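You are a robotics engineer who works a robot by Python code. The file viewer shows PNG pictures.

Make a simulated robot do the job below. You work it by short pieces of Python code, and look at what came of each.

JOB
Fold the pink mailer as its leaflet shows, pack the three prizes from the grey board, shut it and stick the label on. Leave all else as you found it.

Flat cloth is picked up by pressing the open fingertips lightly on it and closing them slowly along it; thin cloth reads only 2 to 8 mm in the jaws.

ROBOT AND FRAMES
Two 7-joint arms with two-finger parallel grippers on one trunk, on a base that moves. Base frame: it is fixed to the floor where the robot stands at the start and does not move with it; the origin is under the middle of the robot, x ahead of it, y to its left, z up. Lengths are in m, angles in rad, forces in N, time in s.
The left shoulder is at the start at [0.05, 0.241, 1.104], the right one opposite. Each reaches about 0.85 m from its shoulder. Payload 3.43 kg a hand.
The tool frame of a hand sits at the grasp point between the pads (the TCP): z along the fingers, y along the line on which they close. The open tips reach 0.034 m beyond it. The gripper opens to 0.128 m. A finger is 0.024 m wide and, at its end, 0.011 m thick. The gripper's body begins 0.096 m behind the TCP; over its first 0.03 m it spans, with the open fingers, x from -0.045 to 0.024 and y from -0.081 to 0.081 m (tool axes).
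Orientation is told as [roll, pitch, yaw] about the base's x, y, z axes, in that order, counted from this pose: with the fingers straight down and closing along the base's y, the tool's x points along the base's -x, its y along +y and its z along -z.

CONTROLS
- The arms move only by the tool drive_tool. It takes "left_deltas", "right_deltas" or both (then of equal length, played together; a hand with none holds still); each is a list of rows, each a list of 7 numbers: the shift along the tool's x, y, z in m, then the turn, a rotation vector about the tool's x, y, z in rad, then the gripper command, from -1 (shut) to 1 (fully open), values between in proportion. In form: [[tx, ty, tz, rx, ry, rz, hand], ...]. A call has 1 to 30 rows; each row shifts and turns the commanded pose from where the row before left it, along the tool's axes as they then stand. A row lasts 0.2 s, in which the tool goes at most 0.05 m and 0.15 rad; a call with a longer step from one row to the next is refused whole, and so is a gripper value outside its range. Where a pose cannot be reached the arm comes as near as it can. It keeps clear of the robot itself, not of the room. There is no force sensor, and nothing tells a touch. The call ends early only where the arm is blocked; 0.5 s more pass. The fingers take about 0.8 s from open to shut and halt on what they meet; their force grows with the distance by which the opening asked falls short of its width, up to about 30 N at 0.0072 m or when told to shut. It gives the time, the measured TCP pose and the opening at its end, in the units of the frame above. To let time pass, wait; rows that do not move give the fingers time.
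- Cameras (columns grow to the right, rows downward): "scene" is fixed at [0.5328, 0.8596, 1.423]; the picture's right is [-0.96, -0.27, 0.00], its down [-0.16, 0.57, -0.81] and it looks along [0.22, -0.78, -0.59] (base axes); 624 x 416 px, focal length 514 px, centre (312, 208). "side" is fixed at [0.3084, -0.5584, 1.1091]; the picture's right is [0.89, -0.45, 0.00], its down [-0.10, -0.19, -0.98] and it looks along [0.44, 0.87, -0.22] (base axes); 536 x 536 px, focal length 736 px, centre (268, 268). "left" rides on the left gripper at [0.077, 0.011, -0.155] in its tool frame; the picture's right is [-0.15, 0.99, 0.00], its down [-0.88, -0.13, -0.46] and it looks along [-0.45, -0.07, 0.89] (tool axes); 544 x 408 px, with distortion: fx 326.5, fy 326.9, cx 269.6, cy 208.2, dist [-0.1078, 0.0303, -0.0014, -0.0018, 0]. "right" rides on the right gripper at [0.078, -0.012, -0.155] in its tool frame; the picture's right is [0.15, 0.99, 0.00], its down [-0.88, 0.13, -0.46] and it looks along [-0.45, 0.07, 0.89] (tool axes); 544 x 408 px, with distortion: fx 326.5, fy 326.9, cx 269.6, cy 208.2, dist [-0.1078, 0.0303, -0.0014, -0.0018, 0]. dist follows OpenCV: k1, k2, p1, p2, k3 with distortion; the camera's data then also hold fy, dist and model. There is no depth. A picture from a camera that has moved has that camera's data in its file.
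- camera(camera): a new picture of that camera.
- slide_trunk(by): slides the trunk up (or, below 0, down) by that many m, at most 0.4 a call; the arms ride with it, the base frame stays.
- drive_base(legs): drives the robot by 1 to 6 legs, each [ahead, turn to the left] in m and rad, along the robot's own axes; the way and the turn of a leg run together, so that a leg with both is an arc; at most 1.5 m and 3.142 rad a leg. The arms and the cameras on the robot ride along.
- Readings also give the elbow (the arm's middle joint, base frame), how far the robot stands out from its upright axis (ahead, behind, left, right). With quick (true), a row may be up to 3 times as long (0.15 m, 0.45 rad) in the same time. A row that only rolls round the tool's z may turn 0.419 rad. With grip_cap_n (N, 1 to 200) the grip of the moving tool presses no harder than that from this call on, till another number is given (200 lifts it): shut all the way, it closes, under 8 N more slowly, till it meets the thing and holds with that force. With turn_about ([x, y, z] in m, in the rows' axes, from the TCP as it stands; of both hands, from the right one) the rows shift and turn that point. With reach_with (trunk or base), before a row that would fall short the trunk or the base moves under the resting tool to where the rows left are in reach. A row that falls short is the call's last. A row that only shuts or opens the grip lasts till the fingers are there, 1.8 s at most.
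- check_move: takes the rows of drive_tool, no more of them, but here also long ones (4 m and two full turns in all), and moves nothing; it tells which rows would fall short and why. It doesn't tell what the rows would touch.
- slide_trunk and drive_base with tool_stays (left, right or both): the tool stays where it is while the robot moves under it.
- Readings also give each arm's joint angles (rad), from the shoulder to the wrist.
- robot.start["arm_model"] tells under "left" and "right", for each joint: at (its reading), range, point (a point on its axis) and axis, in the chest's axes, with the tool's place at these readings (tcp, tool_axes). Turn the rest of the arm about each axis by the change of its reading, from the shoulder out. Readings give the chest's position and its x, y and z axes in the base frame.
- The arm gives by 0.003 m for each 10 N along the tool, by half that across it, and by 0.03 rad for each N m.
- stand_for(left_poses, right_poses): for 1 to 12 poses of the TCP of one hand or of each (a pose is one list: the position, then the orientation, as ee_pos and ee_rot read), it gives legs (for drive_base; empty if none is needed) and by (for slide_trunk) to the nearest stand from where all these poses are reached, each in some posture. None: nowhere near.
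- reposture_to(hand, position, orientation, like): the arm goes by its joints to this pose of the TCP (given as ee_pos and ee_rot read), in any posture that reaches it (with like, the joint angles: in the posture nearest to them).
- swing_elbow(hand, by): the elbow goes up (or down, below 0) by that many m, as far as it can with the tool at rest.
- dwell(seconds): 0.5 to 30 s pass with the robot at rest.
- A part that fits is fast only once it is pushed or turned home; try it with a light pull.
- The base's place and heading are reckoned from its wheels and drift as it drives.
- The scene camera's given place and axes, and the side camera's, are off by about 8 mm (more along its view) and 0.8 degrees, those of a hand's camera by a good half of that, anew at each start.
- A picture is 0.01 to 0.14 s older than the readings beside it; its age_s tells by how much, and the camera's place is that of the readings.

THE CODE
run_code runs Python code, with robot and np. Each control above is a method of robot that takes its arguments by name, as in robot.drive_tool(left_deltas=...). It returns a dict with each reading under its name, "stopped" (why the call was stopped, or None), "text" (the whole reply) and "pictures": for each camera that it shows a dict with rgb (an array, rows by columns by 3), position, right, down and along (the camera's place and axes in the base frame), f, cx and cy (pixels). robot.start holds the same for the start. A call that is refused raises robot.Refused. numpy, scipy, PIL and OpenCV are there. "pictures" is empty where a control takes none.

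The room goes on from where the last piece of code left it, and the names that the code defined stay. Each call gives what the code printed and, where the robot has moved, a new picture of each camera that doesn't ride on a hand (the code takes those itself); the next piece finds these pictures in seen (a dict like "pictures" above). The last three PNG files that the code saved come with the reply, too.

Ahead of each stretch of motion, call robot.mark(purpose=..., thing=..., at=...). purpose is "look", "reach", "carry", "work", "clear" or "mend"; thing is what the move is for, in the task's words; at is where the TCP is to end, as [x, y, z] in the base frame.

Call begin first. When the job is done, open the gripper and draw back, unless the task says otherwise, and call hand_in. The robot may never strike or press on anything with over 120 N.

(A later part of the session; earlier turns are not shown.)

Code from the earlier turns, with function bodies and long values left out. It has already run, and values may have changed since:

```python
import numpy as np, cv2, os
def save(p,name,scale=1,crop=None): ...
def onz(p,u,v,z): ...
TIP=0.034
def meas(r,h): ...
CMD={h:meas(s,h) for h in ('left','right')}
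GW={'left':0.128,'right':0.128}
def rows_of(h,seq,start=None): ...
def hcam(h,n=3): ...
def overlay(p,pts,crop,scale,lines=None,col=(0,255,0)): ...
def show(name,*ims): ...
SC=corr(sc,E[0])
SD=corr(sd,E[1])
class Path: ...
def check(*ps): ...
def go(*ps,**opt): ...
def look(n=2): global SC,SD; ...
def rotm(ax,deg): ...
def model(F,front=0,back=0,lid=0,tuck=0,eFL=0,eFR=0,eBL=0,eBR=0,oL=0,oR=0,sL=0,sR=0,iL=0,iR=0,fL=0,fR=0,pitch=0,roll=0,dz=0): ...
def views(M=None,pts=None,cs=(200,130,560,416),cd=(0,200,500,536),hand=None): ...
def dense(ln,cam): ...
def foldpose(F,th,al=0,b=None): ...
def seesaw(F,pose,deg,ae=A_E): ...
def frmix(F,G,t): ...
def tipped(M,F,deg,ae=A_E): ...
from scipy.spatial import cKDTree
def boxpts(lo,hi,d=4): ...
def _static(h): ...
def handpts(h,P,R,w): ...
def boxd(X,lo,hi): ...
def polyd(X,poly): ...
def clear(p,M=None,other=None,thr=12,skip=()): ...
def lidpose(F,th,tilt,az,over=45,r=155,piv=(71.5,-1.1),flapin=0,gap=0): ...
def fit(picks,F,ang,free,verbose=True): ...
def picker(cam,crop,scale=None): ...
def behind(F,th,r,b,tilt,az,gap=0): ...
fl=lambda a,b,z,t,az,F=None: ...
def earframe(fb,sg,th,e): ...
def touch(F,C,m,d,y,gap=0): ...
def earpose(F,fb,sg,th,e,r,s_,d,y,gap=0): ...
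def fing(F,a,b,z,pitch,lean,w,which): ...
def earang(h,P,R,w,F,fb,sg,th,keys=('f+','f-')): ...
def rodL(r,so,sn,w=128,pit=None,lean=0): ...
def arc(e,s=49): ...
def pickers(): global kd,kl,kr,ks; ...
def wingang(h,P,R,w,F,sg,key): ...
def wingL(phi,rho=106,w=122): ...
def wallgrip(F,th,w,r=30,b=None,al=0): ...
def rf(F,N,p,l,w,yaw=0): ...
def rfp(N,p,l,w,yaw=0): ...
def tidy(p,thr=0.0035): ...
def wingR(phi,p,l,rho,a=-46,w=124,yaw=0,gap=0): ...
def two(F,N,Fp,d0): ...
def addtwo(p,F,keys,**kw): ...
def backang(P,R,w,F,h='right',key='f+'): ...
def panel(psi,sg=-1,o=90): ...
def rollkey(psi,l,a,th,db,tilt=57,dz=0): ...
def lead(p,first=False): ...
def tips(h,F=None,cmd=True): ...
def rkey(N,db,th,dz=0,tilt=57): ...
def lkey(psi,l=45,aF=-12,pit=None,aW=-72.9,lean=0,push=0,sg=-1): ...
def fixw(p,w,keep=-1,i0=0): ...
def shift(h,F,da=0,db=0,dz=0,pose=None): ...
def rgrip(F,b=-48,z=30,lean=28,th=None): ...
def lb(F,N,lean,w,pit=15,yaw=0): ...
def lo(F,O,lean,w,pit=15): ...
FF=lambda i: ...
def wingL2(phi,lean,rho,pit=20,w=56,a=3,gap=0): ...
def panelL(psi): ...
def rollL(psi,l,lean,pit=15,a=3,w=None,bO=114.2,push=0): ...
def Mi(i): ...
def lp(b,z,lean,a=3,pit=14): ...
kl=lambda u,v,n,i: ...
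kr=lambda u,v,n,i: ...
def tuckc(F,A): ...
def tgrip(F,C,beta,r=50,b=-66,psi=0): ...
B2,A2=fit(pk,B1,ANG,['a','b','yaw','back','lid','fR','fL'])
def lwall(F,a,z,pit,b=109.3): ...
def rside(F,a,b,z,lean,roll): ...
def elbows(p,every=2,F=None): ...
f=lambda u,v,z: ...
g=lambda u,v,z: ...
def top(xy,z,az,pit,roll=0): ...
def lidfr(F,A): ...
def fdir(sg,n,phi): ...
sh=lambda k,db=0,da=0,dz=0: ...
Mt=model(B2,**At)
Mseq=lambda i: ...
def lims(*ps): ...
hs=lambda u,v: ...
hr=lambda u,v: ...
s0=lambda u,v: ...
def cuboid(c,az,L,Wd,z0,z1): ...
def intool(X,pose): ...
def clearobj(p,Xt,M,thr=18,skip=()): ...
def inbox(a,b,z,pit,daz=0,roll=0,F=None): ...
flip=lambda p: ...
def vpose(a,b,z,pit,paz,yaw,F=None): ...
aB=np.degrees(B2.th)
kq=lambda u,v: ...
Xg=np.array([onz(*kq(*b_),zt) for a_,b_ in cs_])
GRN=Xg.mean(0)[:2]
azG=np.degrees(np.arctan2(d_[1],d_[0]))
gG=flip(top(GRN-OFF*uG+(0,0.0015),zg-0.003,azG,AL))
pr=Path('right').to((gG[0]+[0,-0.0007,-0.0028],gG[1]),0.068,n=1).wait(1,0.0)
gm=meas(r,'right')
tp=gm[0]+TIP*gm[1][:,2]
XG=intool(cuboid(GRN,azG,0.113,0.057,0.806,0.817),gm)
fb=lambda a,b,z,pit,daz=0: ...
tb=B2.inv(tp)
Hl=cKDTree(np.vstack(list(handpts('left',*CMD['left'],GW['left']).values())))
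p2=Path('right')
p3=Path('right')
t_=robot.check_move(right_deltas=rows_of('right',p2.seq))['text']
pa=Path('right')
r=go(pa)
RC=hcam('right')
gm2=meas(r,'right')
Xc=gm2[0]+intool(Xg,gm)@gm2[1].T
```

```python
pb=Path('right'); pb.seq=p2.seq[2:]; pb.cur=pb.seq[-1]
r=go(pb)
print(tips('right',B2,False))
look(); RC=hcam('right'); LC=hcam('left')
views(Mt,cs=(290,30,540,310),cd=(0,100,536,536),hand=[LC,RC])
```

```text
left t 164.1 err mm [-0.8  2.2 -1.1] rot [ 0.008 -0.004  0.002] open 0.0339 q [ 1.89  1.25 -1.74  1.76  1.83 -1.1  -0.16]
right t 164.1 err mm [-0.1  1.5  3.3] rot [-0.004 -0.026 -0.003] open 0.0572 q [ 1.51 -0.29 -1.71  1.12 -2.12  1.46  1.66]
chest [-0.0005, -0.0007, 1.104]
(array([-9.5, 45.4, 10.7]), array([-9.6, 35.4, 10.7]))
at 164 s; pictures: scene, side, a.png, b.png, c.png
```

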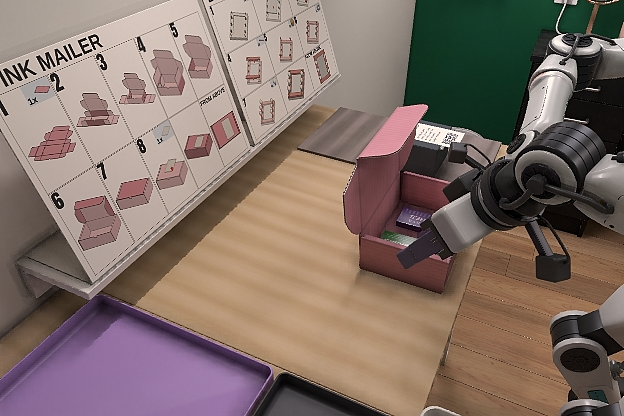

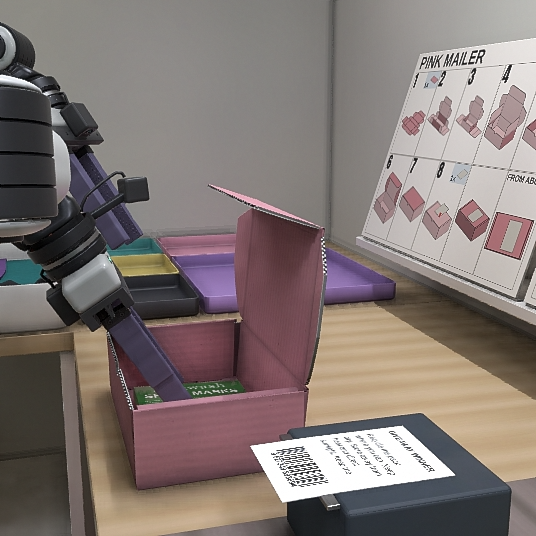

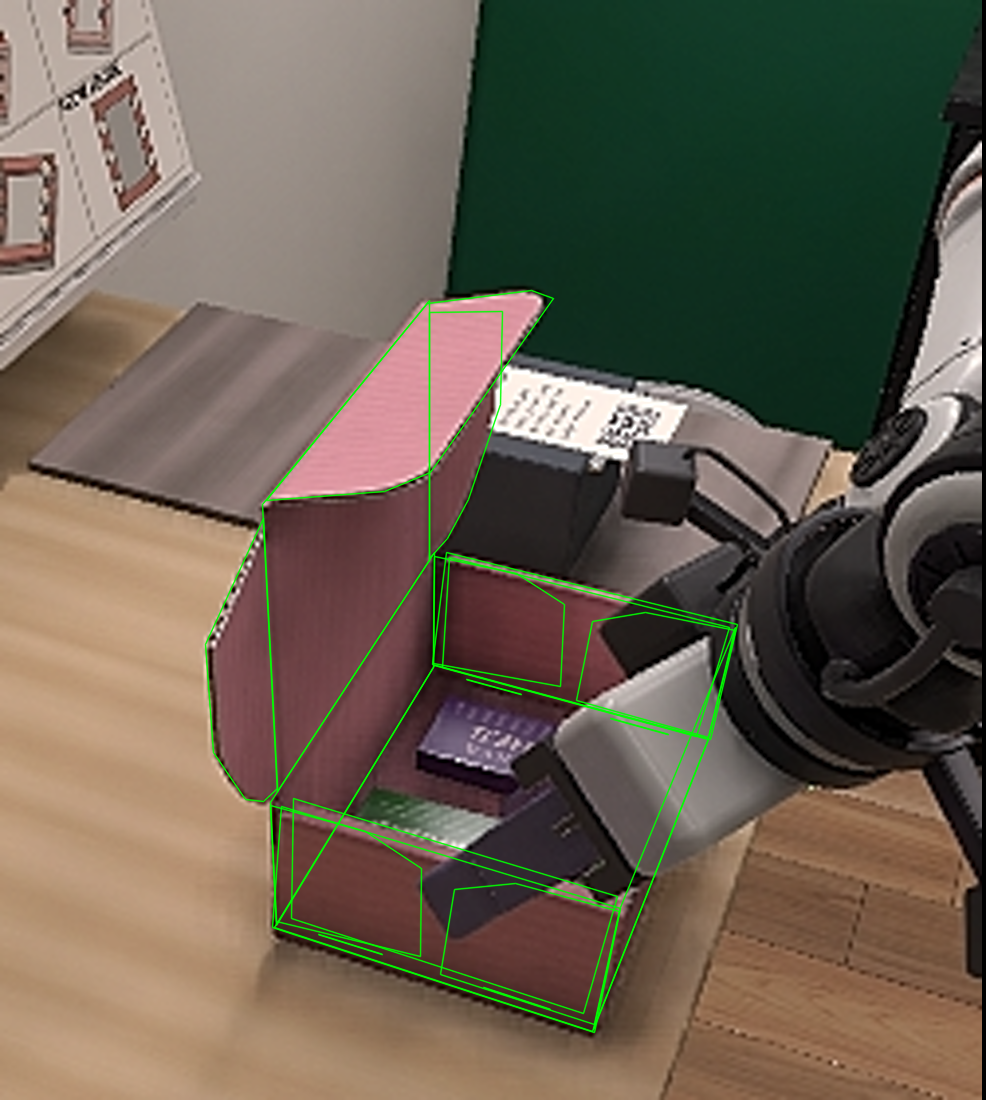

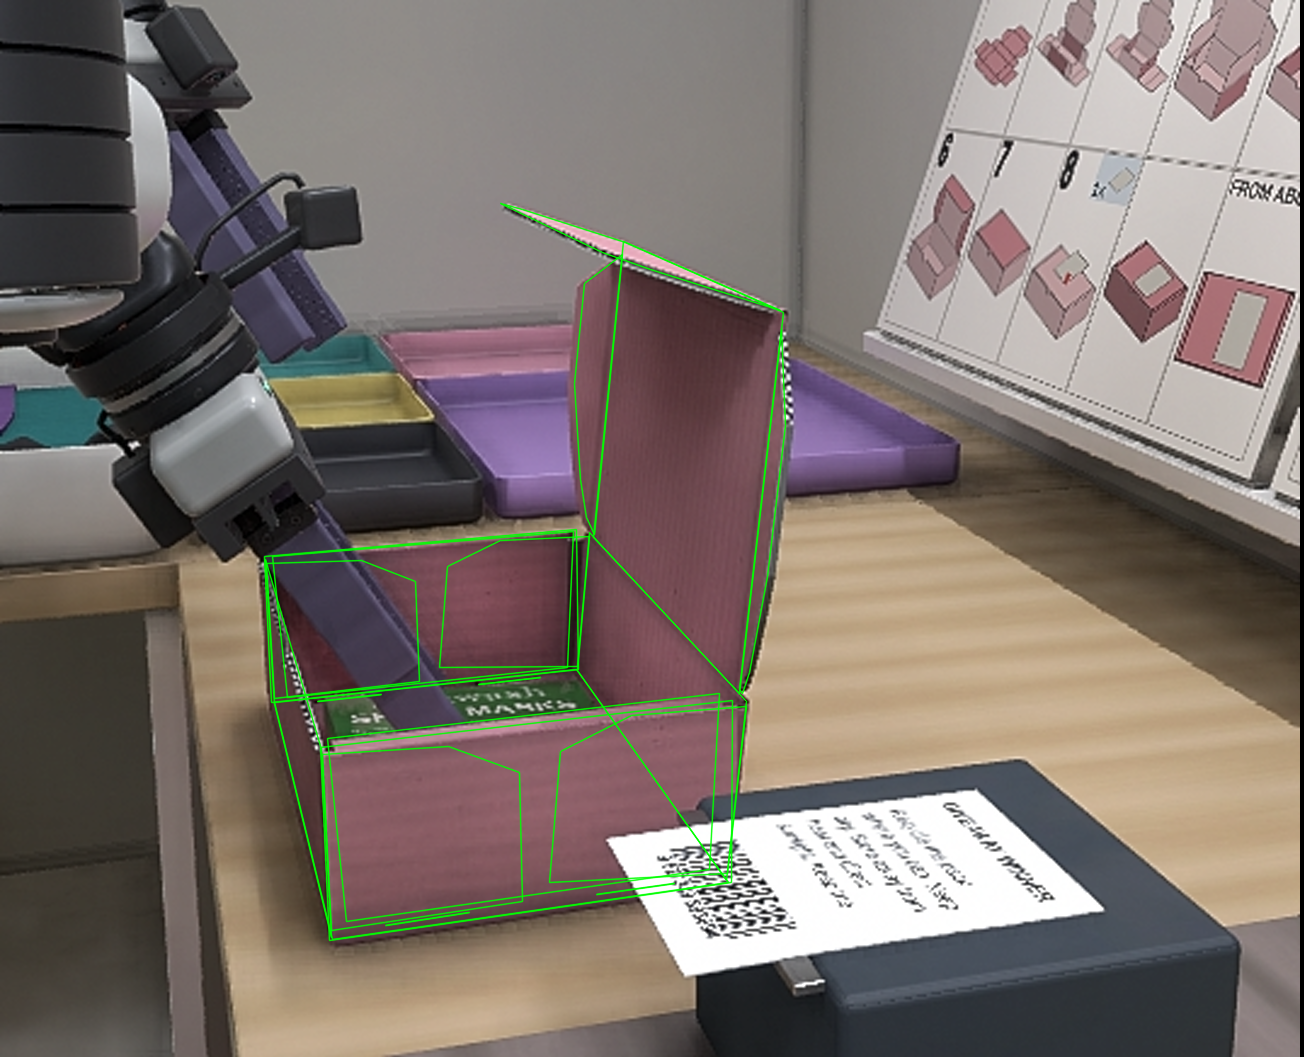

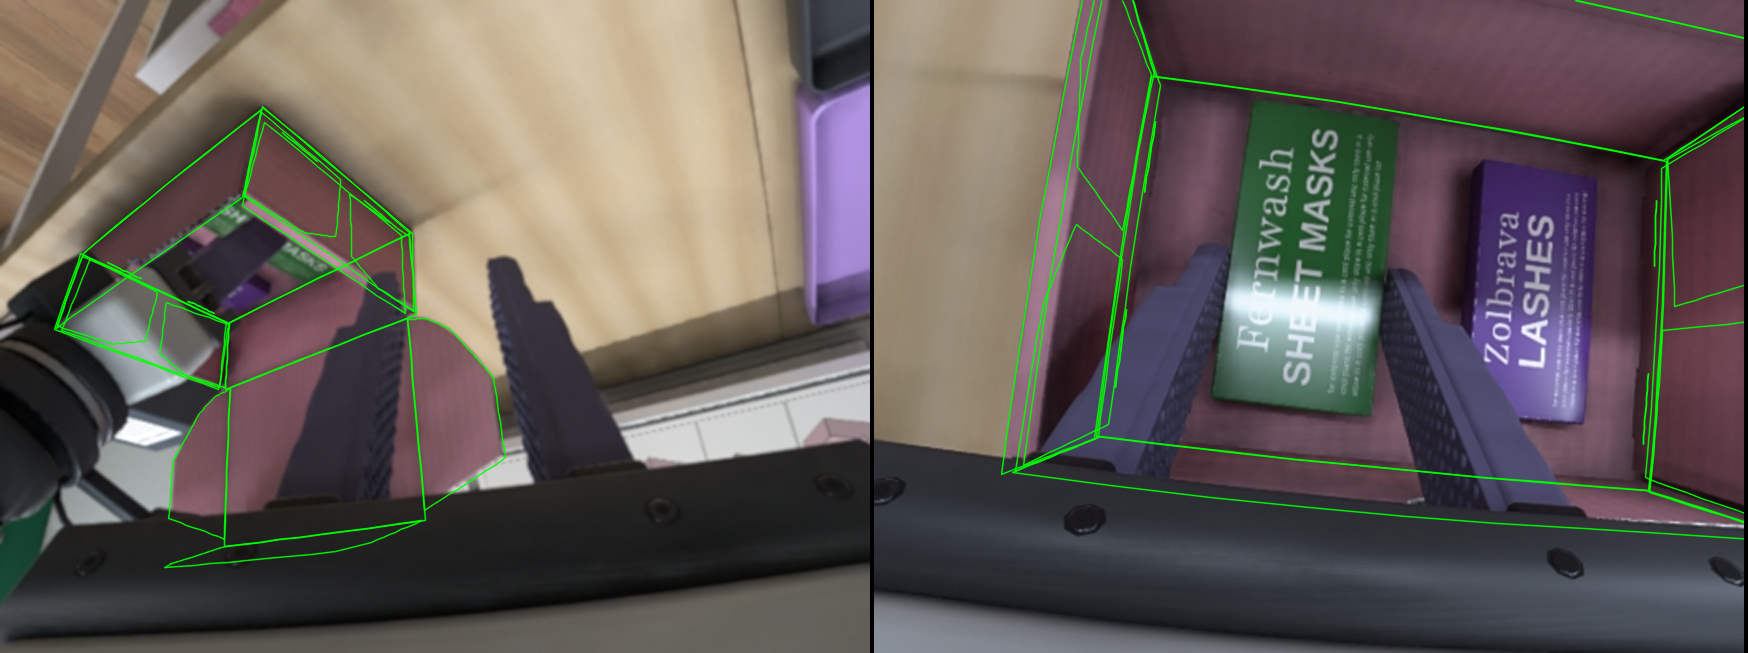

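```python
Yc=np.array([onz(*hr(*p),0.817)[:2] for p in [(1197,575),(1015,728),(762,581)]]); YEL=(Yc[0]+Yc[2])/2; dl=Yc[1]-Yc[2]; azY=np.degrees(np.arctan2(dl[1],dl[0]))+90; print(YEL,azY,np.linalg.norm(dl),np.linalg.norm(Yc[0]-Yc[1]))
uY=np.array([np.cos(np.radians(azY)),np.sin(np.radians(azY))])
preY=flip(top(YEL-0.012*uY,0.885,azY,30)); gY=flip(top(YEL+0.006*uY,0.814,azY,30))
pr=Path('right').wait(1,0.067)
pr.thru([fb(-30,36,102,30),fb(-42,-100,128,30,10),fb(10,-290,140,30,42),fb(125,-392,135,30,70),preY],ws=[0.067,0.075,0.095,0.108,0.110],step=0.046,rot=0.145); tidy(pr)
p3=Path('right'); p3.seq=pr.seq+[(*gY,0.106)]; p3.cur=p3.seq[-1]; clear(p3,Mt,None,thr=25,skip=('floor','table','board')); check(p3); elbows(pr,3); lims(pr)
```

```text
[ 0.6299 -0.3118] 64.62901279473057 0.08982022344015189 0.05437476995047802
   right ('f+', 'front') [(0, 10), (1, 24)]
   right ('f-', 'front') [(0, 10), (1, 24)]
   right ('f-', 'eFL') [(0, 20), (1, 25)]
   right ('f-', 'oL') [(0, 22), (1, 25)]
   right ('f-', 'iL') [(0, 16), (1, 19)]
   right ('f-', 'disp') [(15, 23)]
right 16 rows; model: worst margin 0.11 err 0.0000 end q [ 1.44  0.81 -1.52  0.96 -1.16  1.21 -1.09]
every row is in reach
0 [-10.  39.   7.] w 67 [ 1.52 -0.29 -1.72  1.11 -2.08  1.45  1.64] elbow [ 0.34 -0.14  1.09] cam 0.42 e 0.000
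3 [-35. -16. 112.] w 67 [ 1.77 -0.06 -1.64  1.51 -1.89  1.56  1.68] elbow [ 0.35 -0.2   1.16] cam 0.36 e 0.000
6 [ -28. -145.  130.] w 80 [ 1.86  0.47 -1.66  2.   -1.84  1.41  1.43] elbow [ 0.32 -0.36  1.18] cam 0.21 e 0.000
9 [  11. -268.  138.] w 93 [ 1.81  0.99 -1.63  2.04 -1.66  1.2   0.58] elbow [ 0.23 -0.49  1.15] cam 0.11 e 0.000
12 [  94. -364.  135.] w 105 [ 1.7   1.05 -1.54  1.49 -1.27  1.25 -0.5 ] elbow [ 0.22 -0.5   1.13] cam 0.11 e 0.000
14 [ 147. -394.   83.] w 110 [ 1.57  0.86 -1.51  0.99 -1.16  1.34 -1.04] elbow [ 0.27 -0.46  1.11] cam 0.10 e 0.000
right 15 max step 0.0452 rot 0.1366
at 164 s; pictures: scene, side
```

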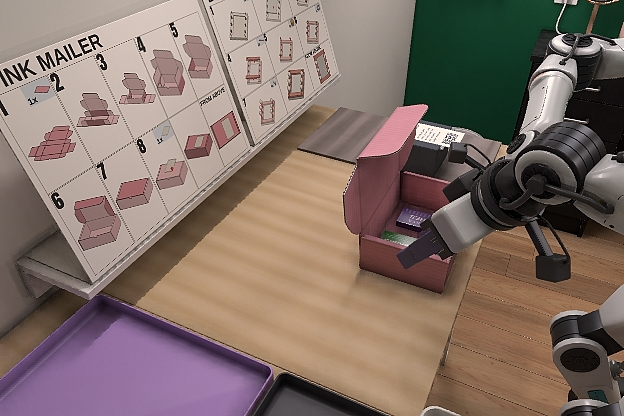

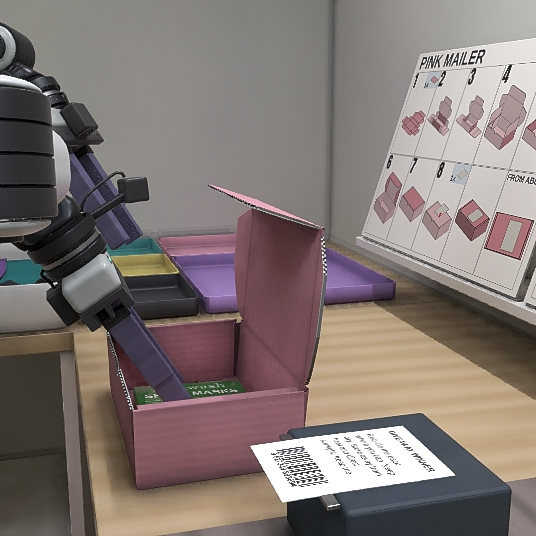

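```python
robot.mark(purpose='reach',thing='yellow prize',at=[float(x) for x in gY[0]])
r=go(pr)
look(); RC=hcam('right'); LC=hcam('left')
Xy=np.c_[np.vstack([Yc,Yc[0]+Yc[2]-Yc[1],Yc[0]]),np.full(5,0.817)]
views(Mt,cs=(290,30,540,310),cd=(0,100,536,536),hand=[LC,RC]); show('b.png',overlay(RC,None,(0,0,544,408),2,[Xy]))
```

```text
left t 167.8 err mm [-0.7  2.2 -1. ] rot [ 0.008 -0.004  0.002] open 0.0339 q [ 1.88  1.25 -1.73  1.77  1.82 -1.1  -0.16]
right t 167.8 err mm [ 1.3 -1.8  2.7] rot [ 0.003 -0.012  0.003] open 0.1101 q [ 1.5   0.86 -1.36  0.99 -1.25  1.39 -1.03]
chest [-0.0004, -0.0007, 1.1044]
at 168 s; pictures: scene, side, a.png, c.png, b.png
```

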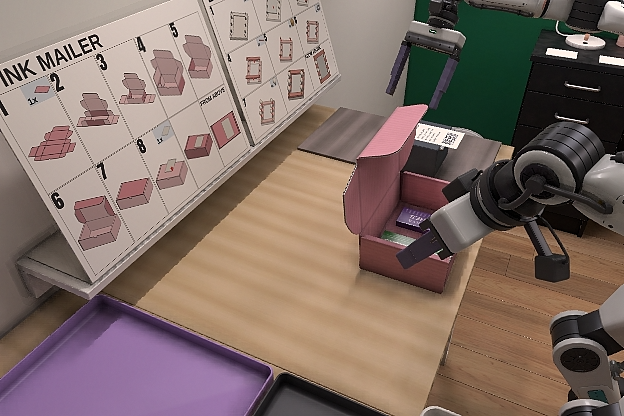

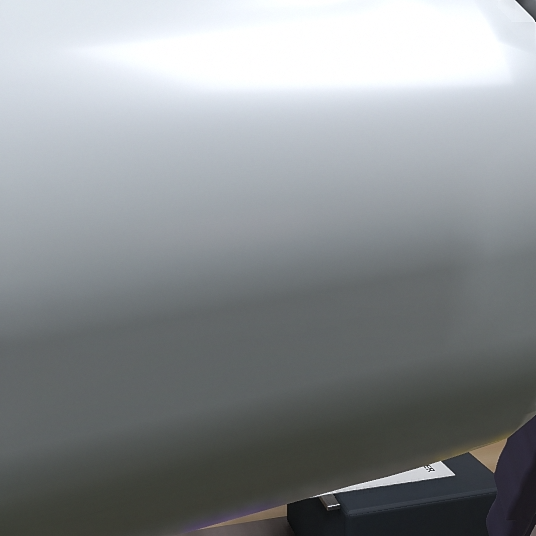

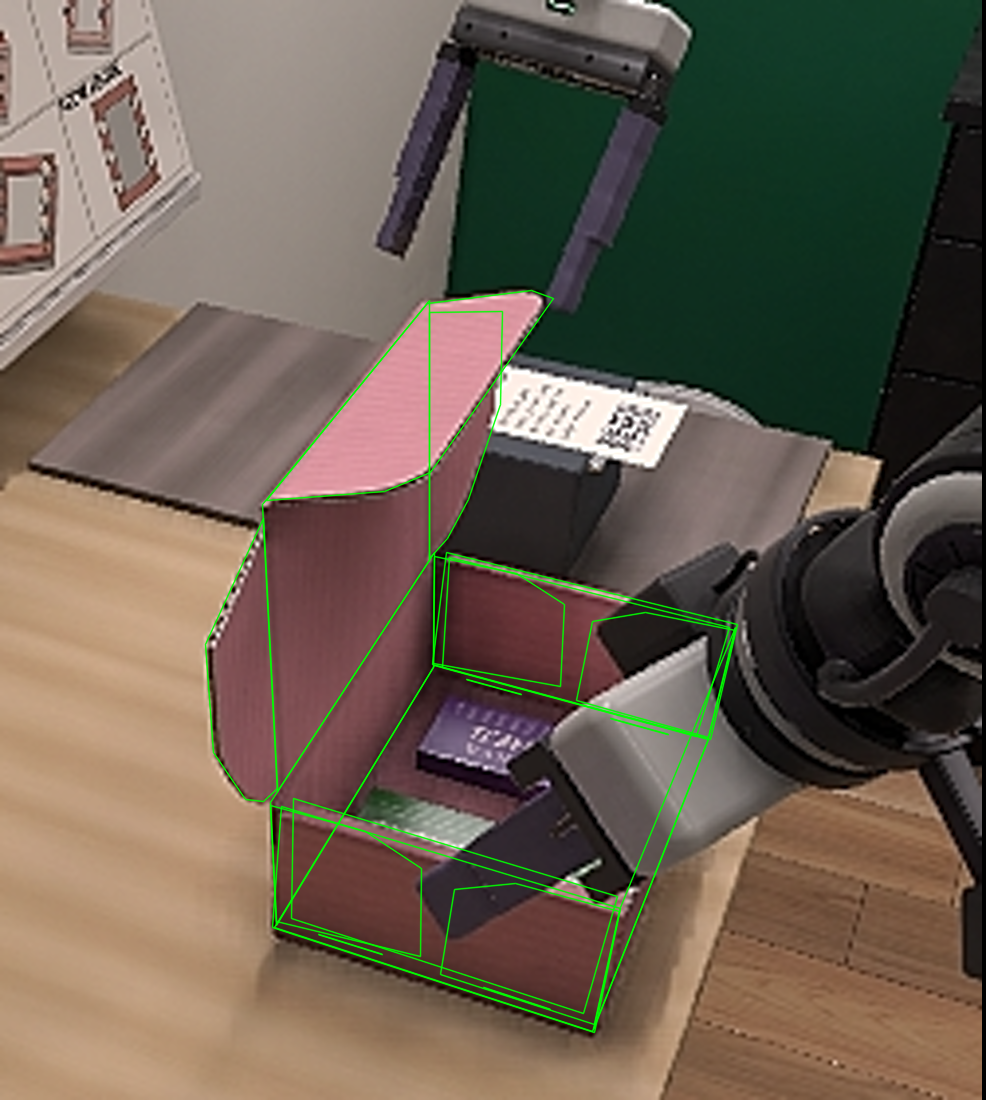

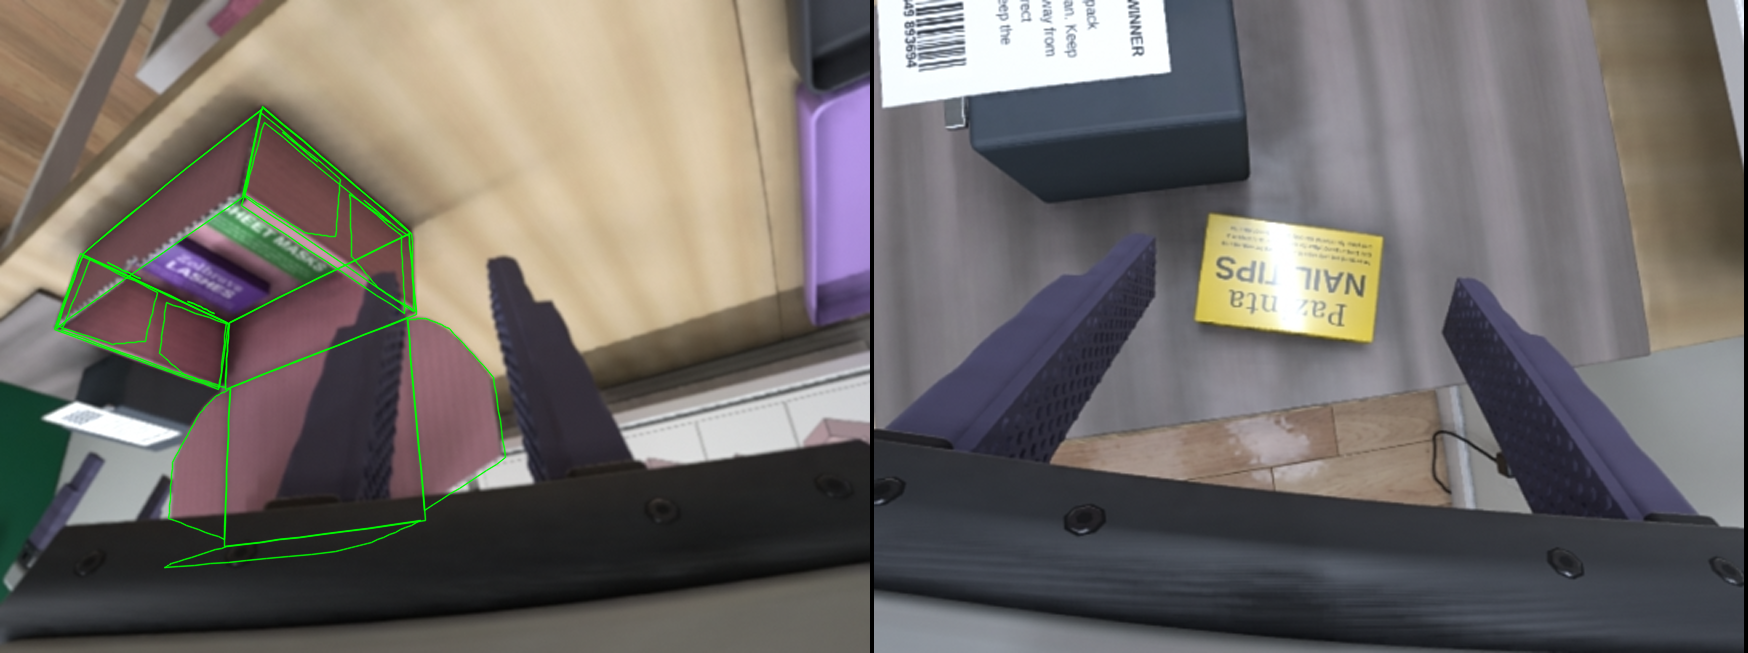

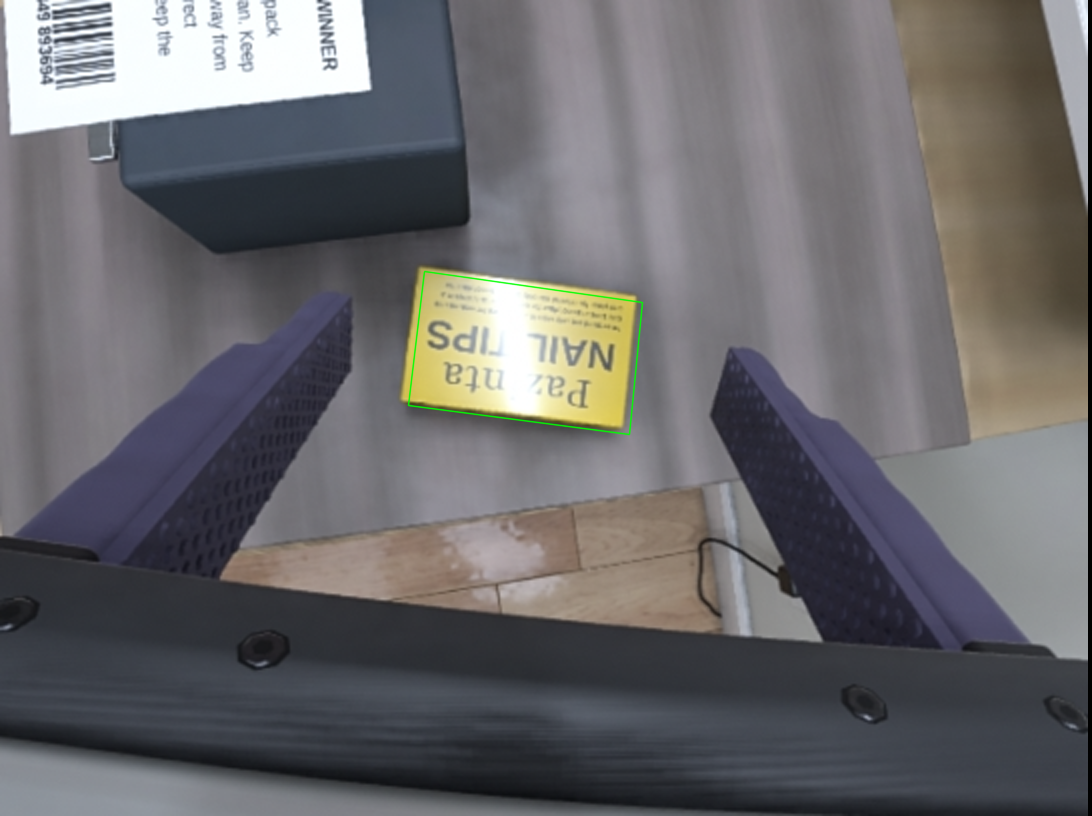

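```python
RCY=RC
Y4=np.array([onz(RC,u/2,v/2,0.819)[:2] for u,v in [(418,266),(636,295),(623,428),(402,401)]]); YEL=Y4.mean(0); dl=Y4[1]+Y4[2]-Y4[0]-Y4[3]; azY=np.degrees(np.arctan2(dl[1],dl[0]))+90; print(YEL,azY,np.linalg.norm(dl)/2)
uY=np.array([np.cos(np.radians(azY)),np.sin(np.radians(azY))]); co=np.array([-0.001,0.001])
gY=flip(top(YEL+0.005*uY+co,0.8116,azY,30))
pr=Path('right').to(flip(top(YEL-0.003*uY+co,0.850,azY,30)),0.110,n=1).to(flip(top(YEL+0.003*uY+co,0.823,azY,30)),0.106,n=1).to(gY,0.102,n=1).wait(1,0.0)
clear(pr,Mt,None,thr=20,skip=('board','table'))
r=go(pr,grip_cap_n=12)
gm=meas(r,'right'); tp=gm[0]+TIP*gm[1][:,2]; print('tips',np.round(tp,4))
RC=hcam('right'); save(RC,'a.png',2)
XY=intool(cuboid(YEL,azY,0.054,0.089,0.806,0.819),gm)
tb=B2.inv(tp); dz0=azY-aB
p2=Path('right')
p2.thru([fb(tb[0]-6,tb[1]-14,128,30,dz0-3),fb(10,-290,142,30,42),fb(-42,-120,130,30,10),fb(-16,-4,108,30),fb(-5,-4,34,30)],step=0.046,rot=0.145).to(fb(-4,-4,17,30),n=1)
p3=Path('right'); p3.seq=[(P,R,0.089) for P,R,w in p2.seq]; p3.cur=p3.seq[-1]
print(len(p2)); clear(p3,Mt,None,thr=25,skip=('board','table','floor')); clearobj(p3,XY,Mt,thr=25,skip=('board','table')); lims(p2); check(p2)
```

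```text
[ 0.628  -0.3093] 65.19799734510708 0.0888461872018302
left t 169.8 err mm [-0.6  2.2 -1.2] rot [ 0.008 -0.004  0.002] open 0.0339 q [ 1.88  1.25 -1.73  1.77  1.83 -1.1  -0.16]
right t 169.8 err mm [ 2.3 -1.   3.4] rot [-0.001 -0.01   0.   ] open 0.0887 q [ 1.37  0.82 -1.37  0.98 -1.26  1.25 -1.07]
chest [-0.0002, -0.0007, 1.1044]
tips [ 0.6317 -0.3048  0.815 ]
15
   right ('f+', 'front') [(14, 20)]
   right ('f-', 'front') [(14, 20)]
   load disp [(0, 20), (1, 22)]
   load floor [(13, 25), (14, 8)]
right 15 max step 0.0454 rot 0.1411
right 15 rows; model: worst margin 0.25 err 0.0000 end q [ 1.64 -0.15 -1.83  1.32 -1.96  1.39  1.73]
every row is in reach
at 170 s; pictures: scene, side, a.png
```

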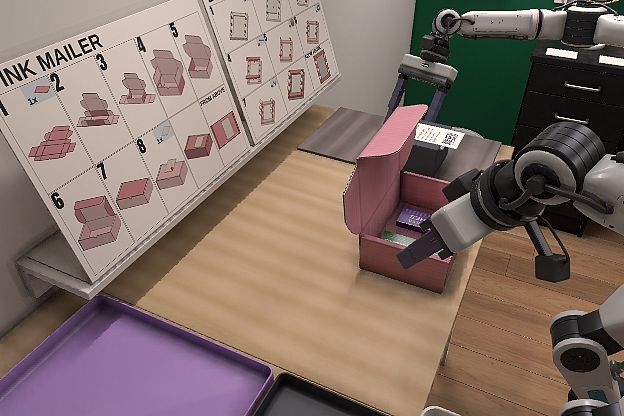

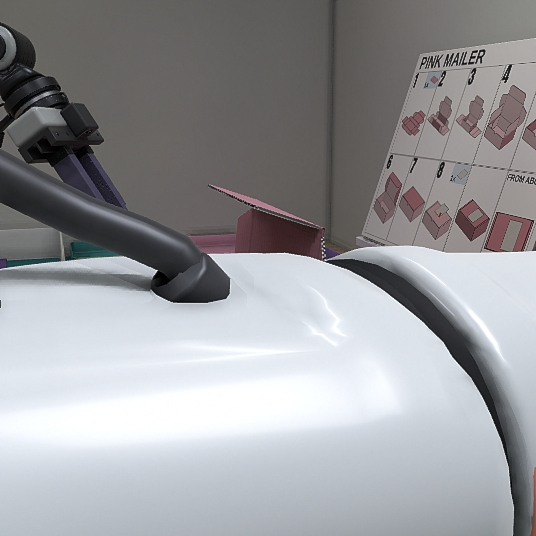

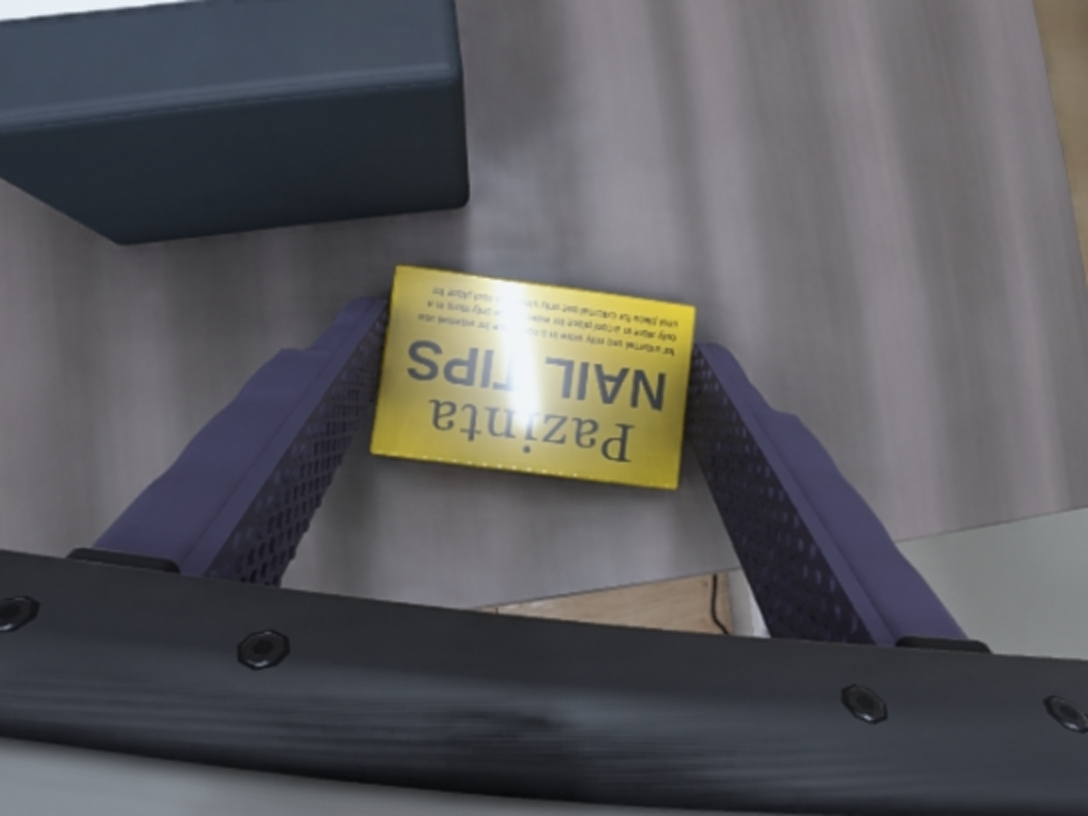

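```python
p2.seq[-1]=(*fb(-4,-4,18,30),0.0); p2.cur=p2.seq[-1]
robot.mark(purpose='carry',thing='yellow prize',at=[float(x) for x in p2.cur[0]])
r=go(p2)
print(tips('right',B2,False))
look(); RC=hcam('right'); LC=hcam('left')
views(Mt,cs=(290,30,540,310),cd=(0,100,536,536),hand=[LC,RC])
```

```text
left t 173.4 err mm [-0.6  2.2 -1.2] rot [ 0.008 -0.004  0.002] open 0.0339 q [ 1.88  1.25 -1.73  1.77  1.83 -1.1  -0.16]
right t 173.4 err mm [ 1.7 -1.5  3.9] rot [ 0.005 -0.017  0.006] open 0.0886 q [ 1.54 -0.12 -1.7   1.34 -2.11  1.48  1.68]
chest [-0.0002, -0.0007, 1.1043]
(array([-1.6,  0.1, 22.2]), array([-1.5, -9.9, 22.1]))
at 173 s; pictures: scene, side, a.png, b.png, c.png
```

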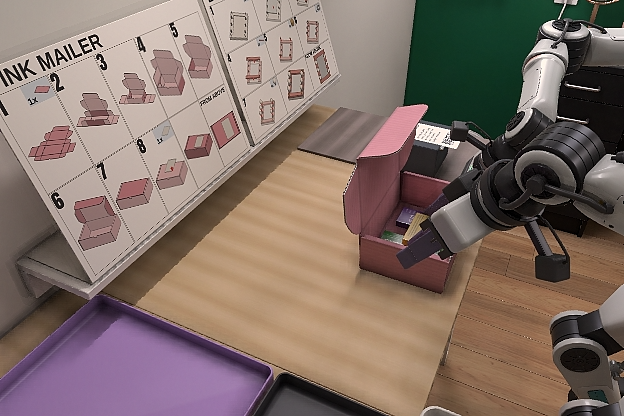

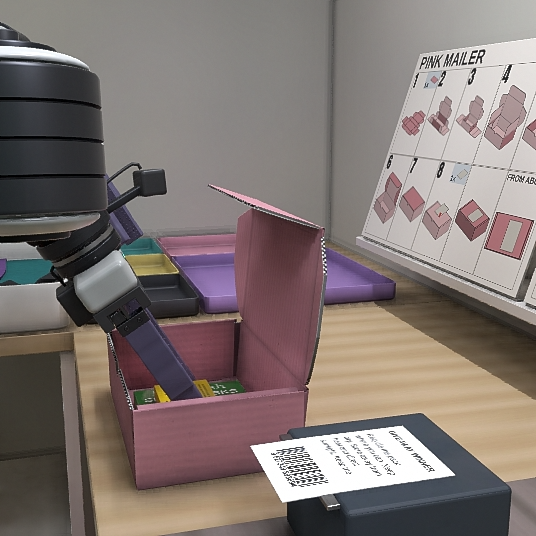

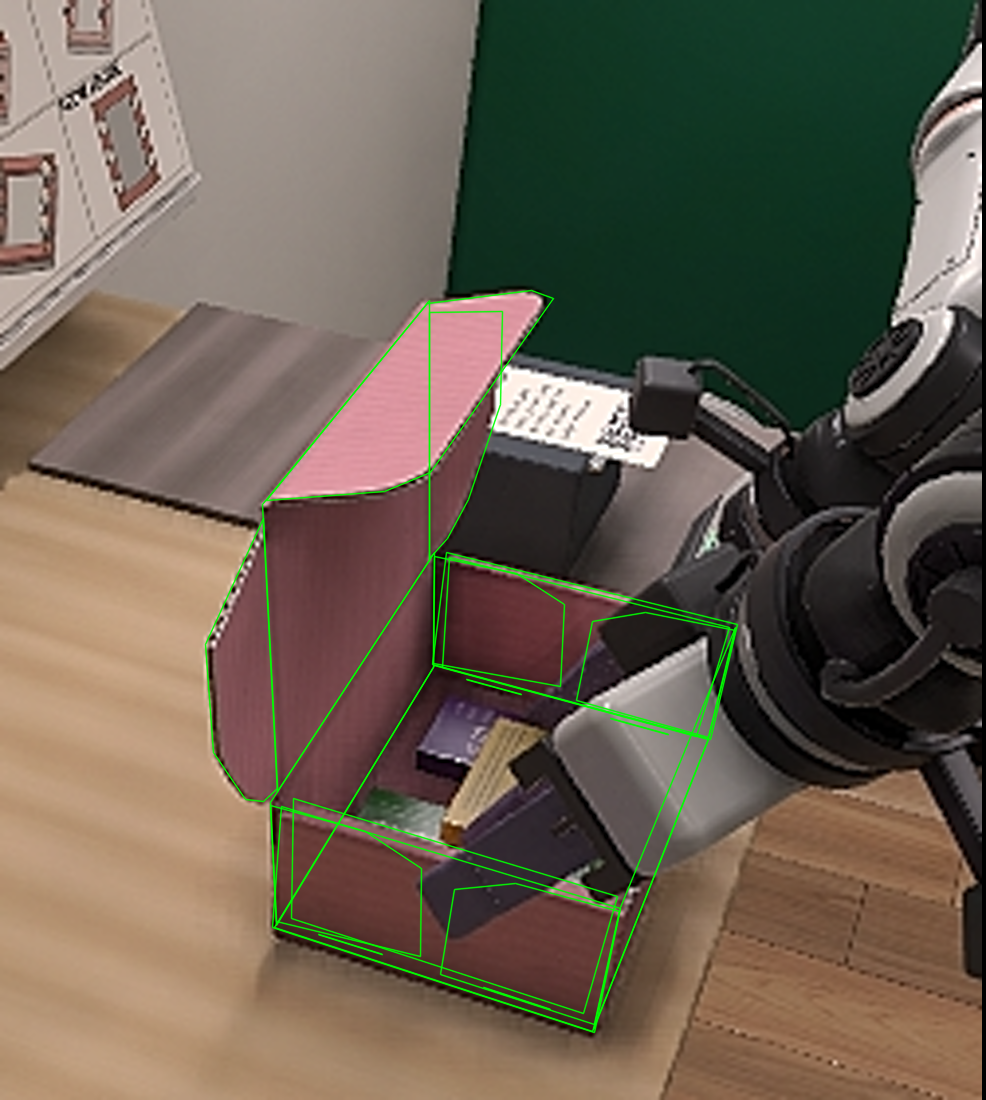

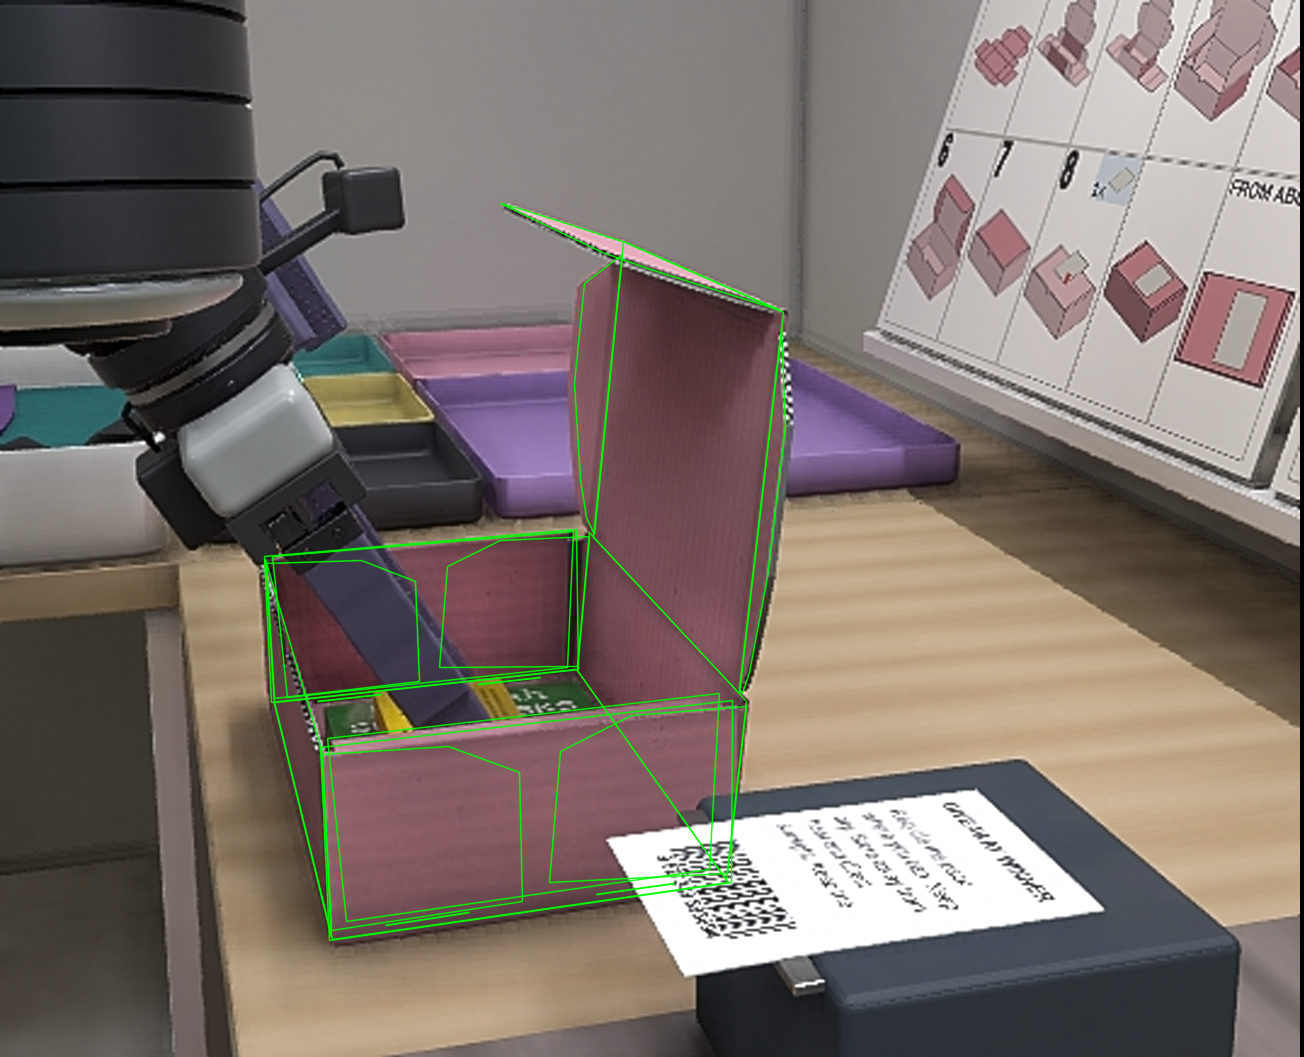

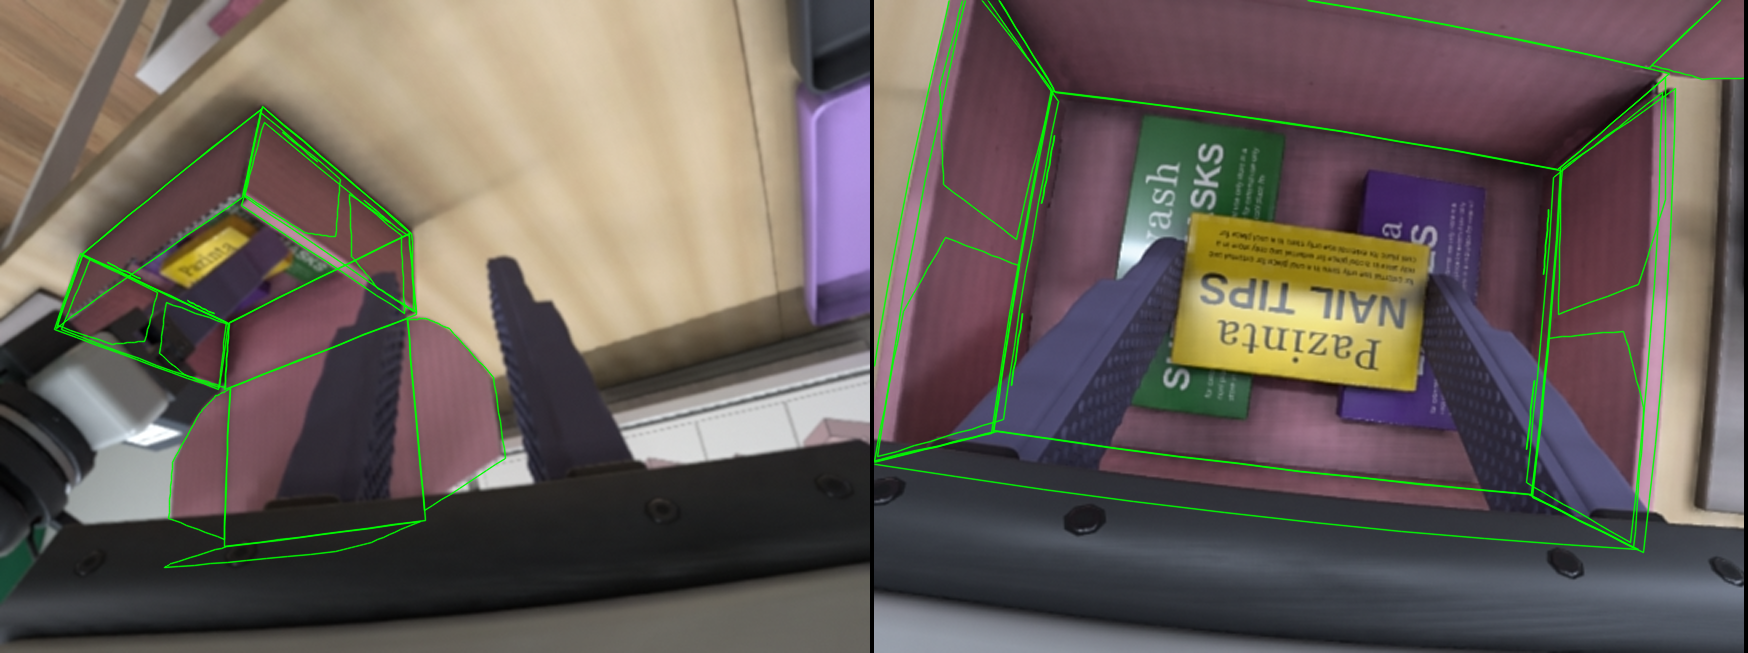

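```python
show('a.png',overlay(SD,None,(90,170,340,500),4),overlay(SC,None,(335,95,465,300),6.4))
show('b.png',overlay(LC,None,(20,50,340,360),4))
```

```text
at 173 s; pictures: a.png, b.png
```

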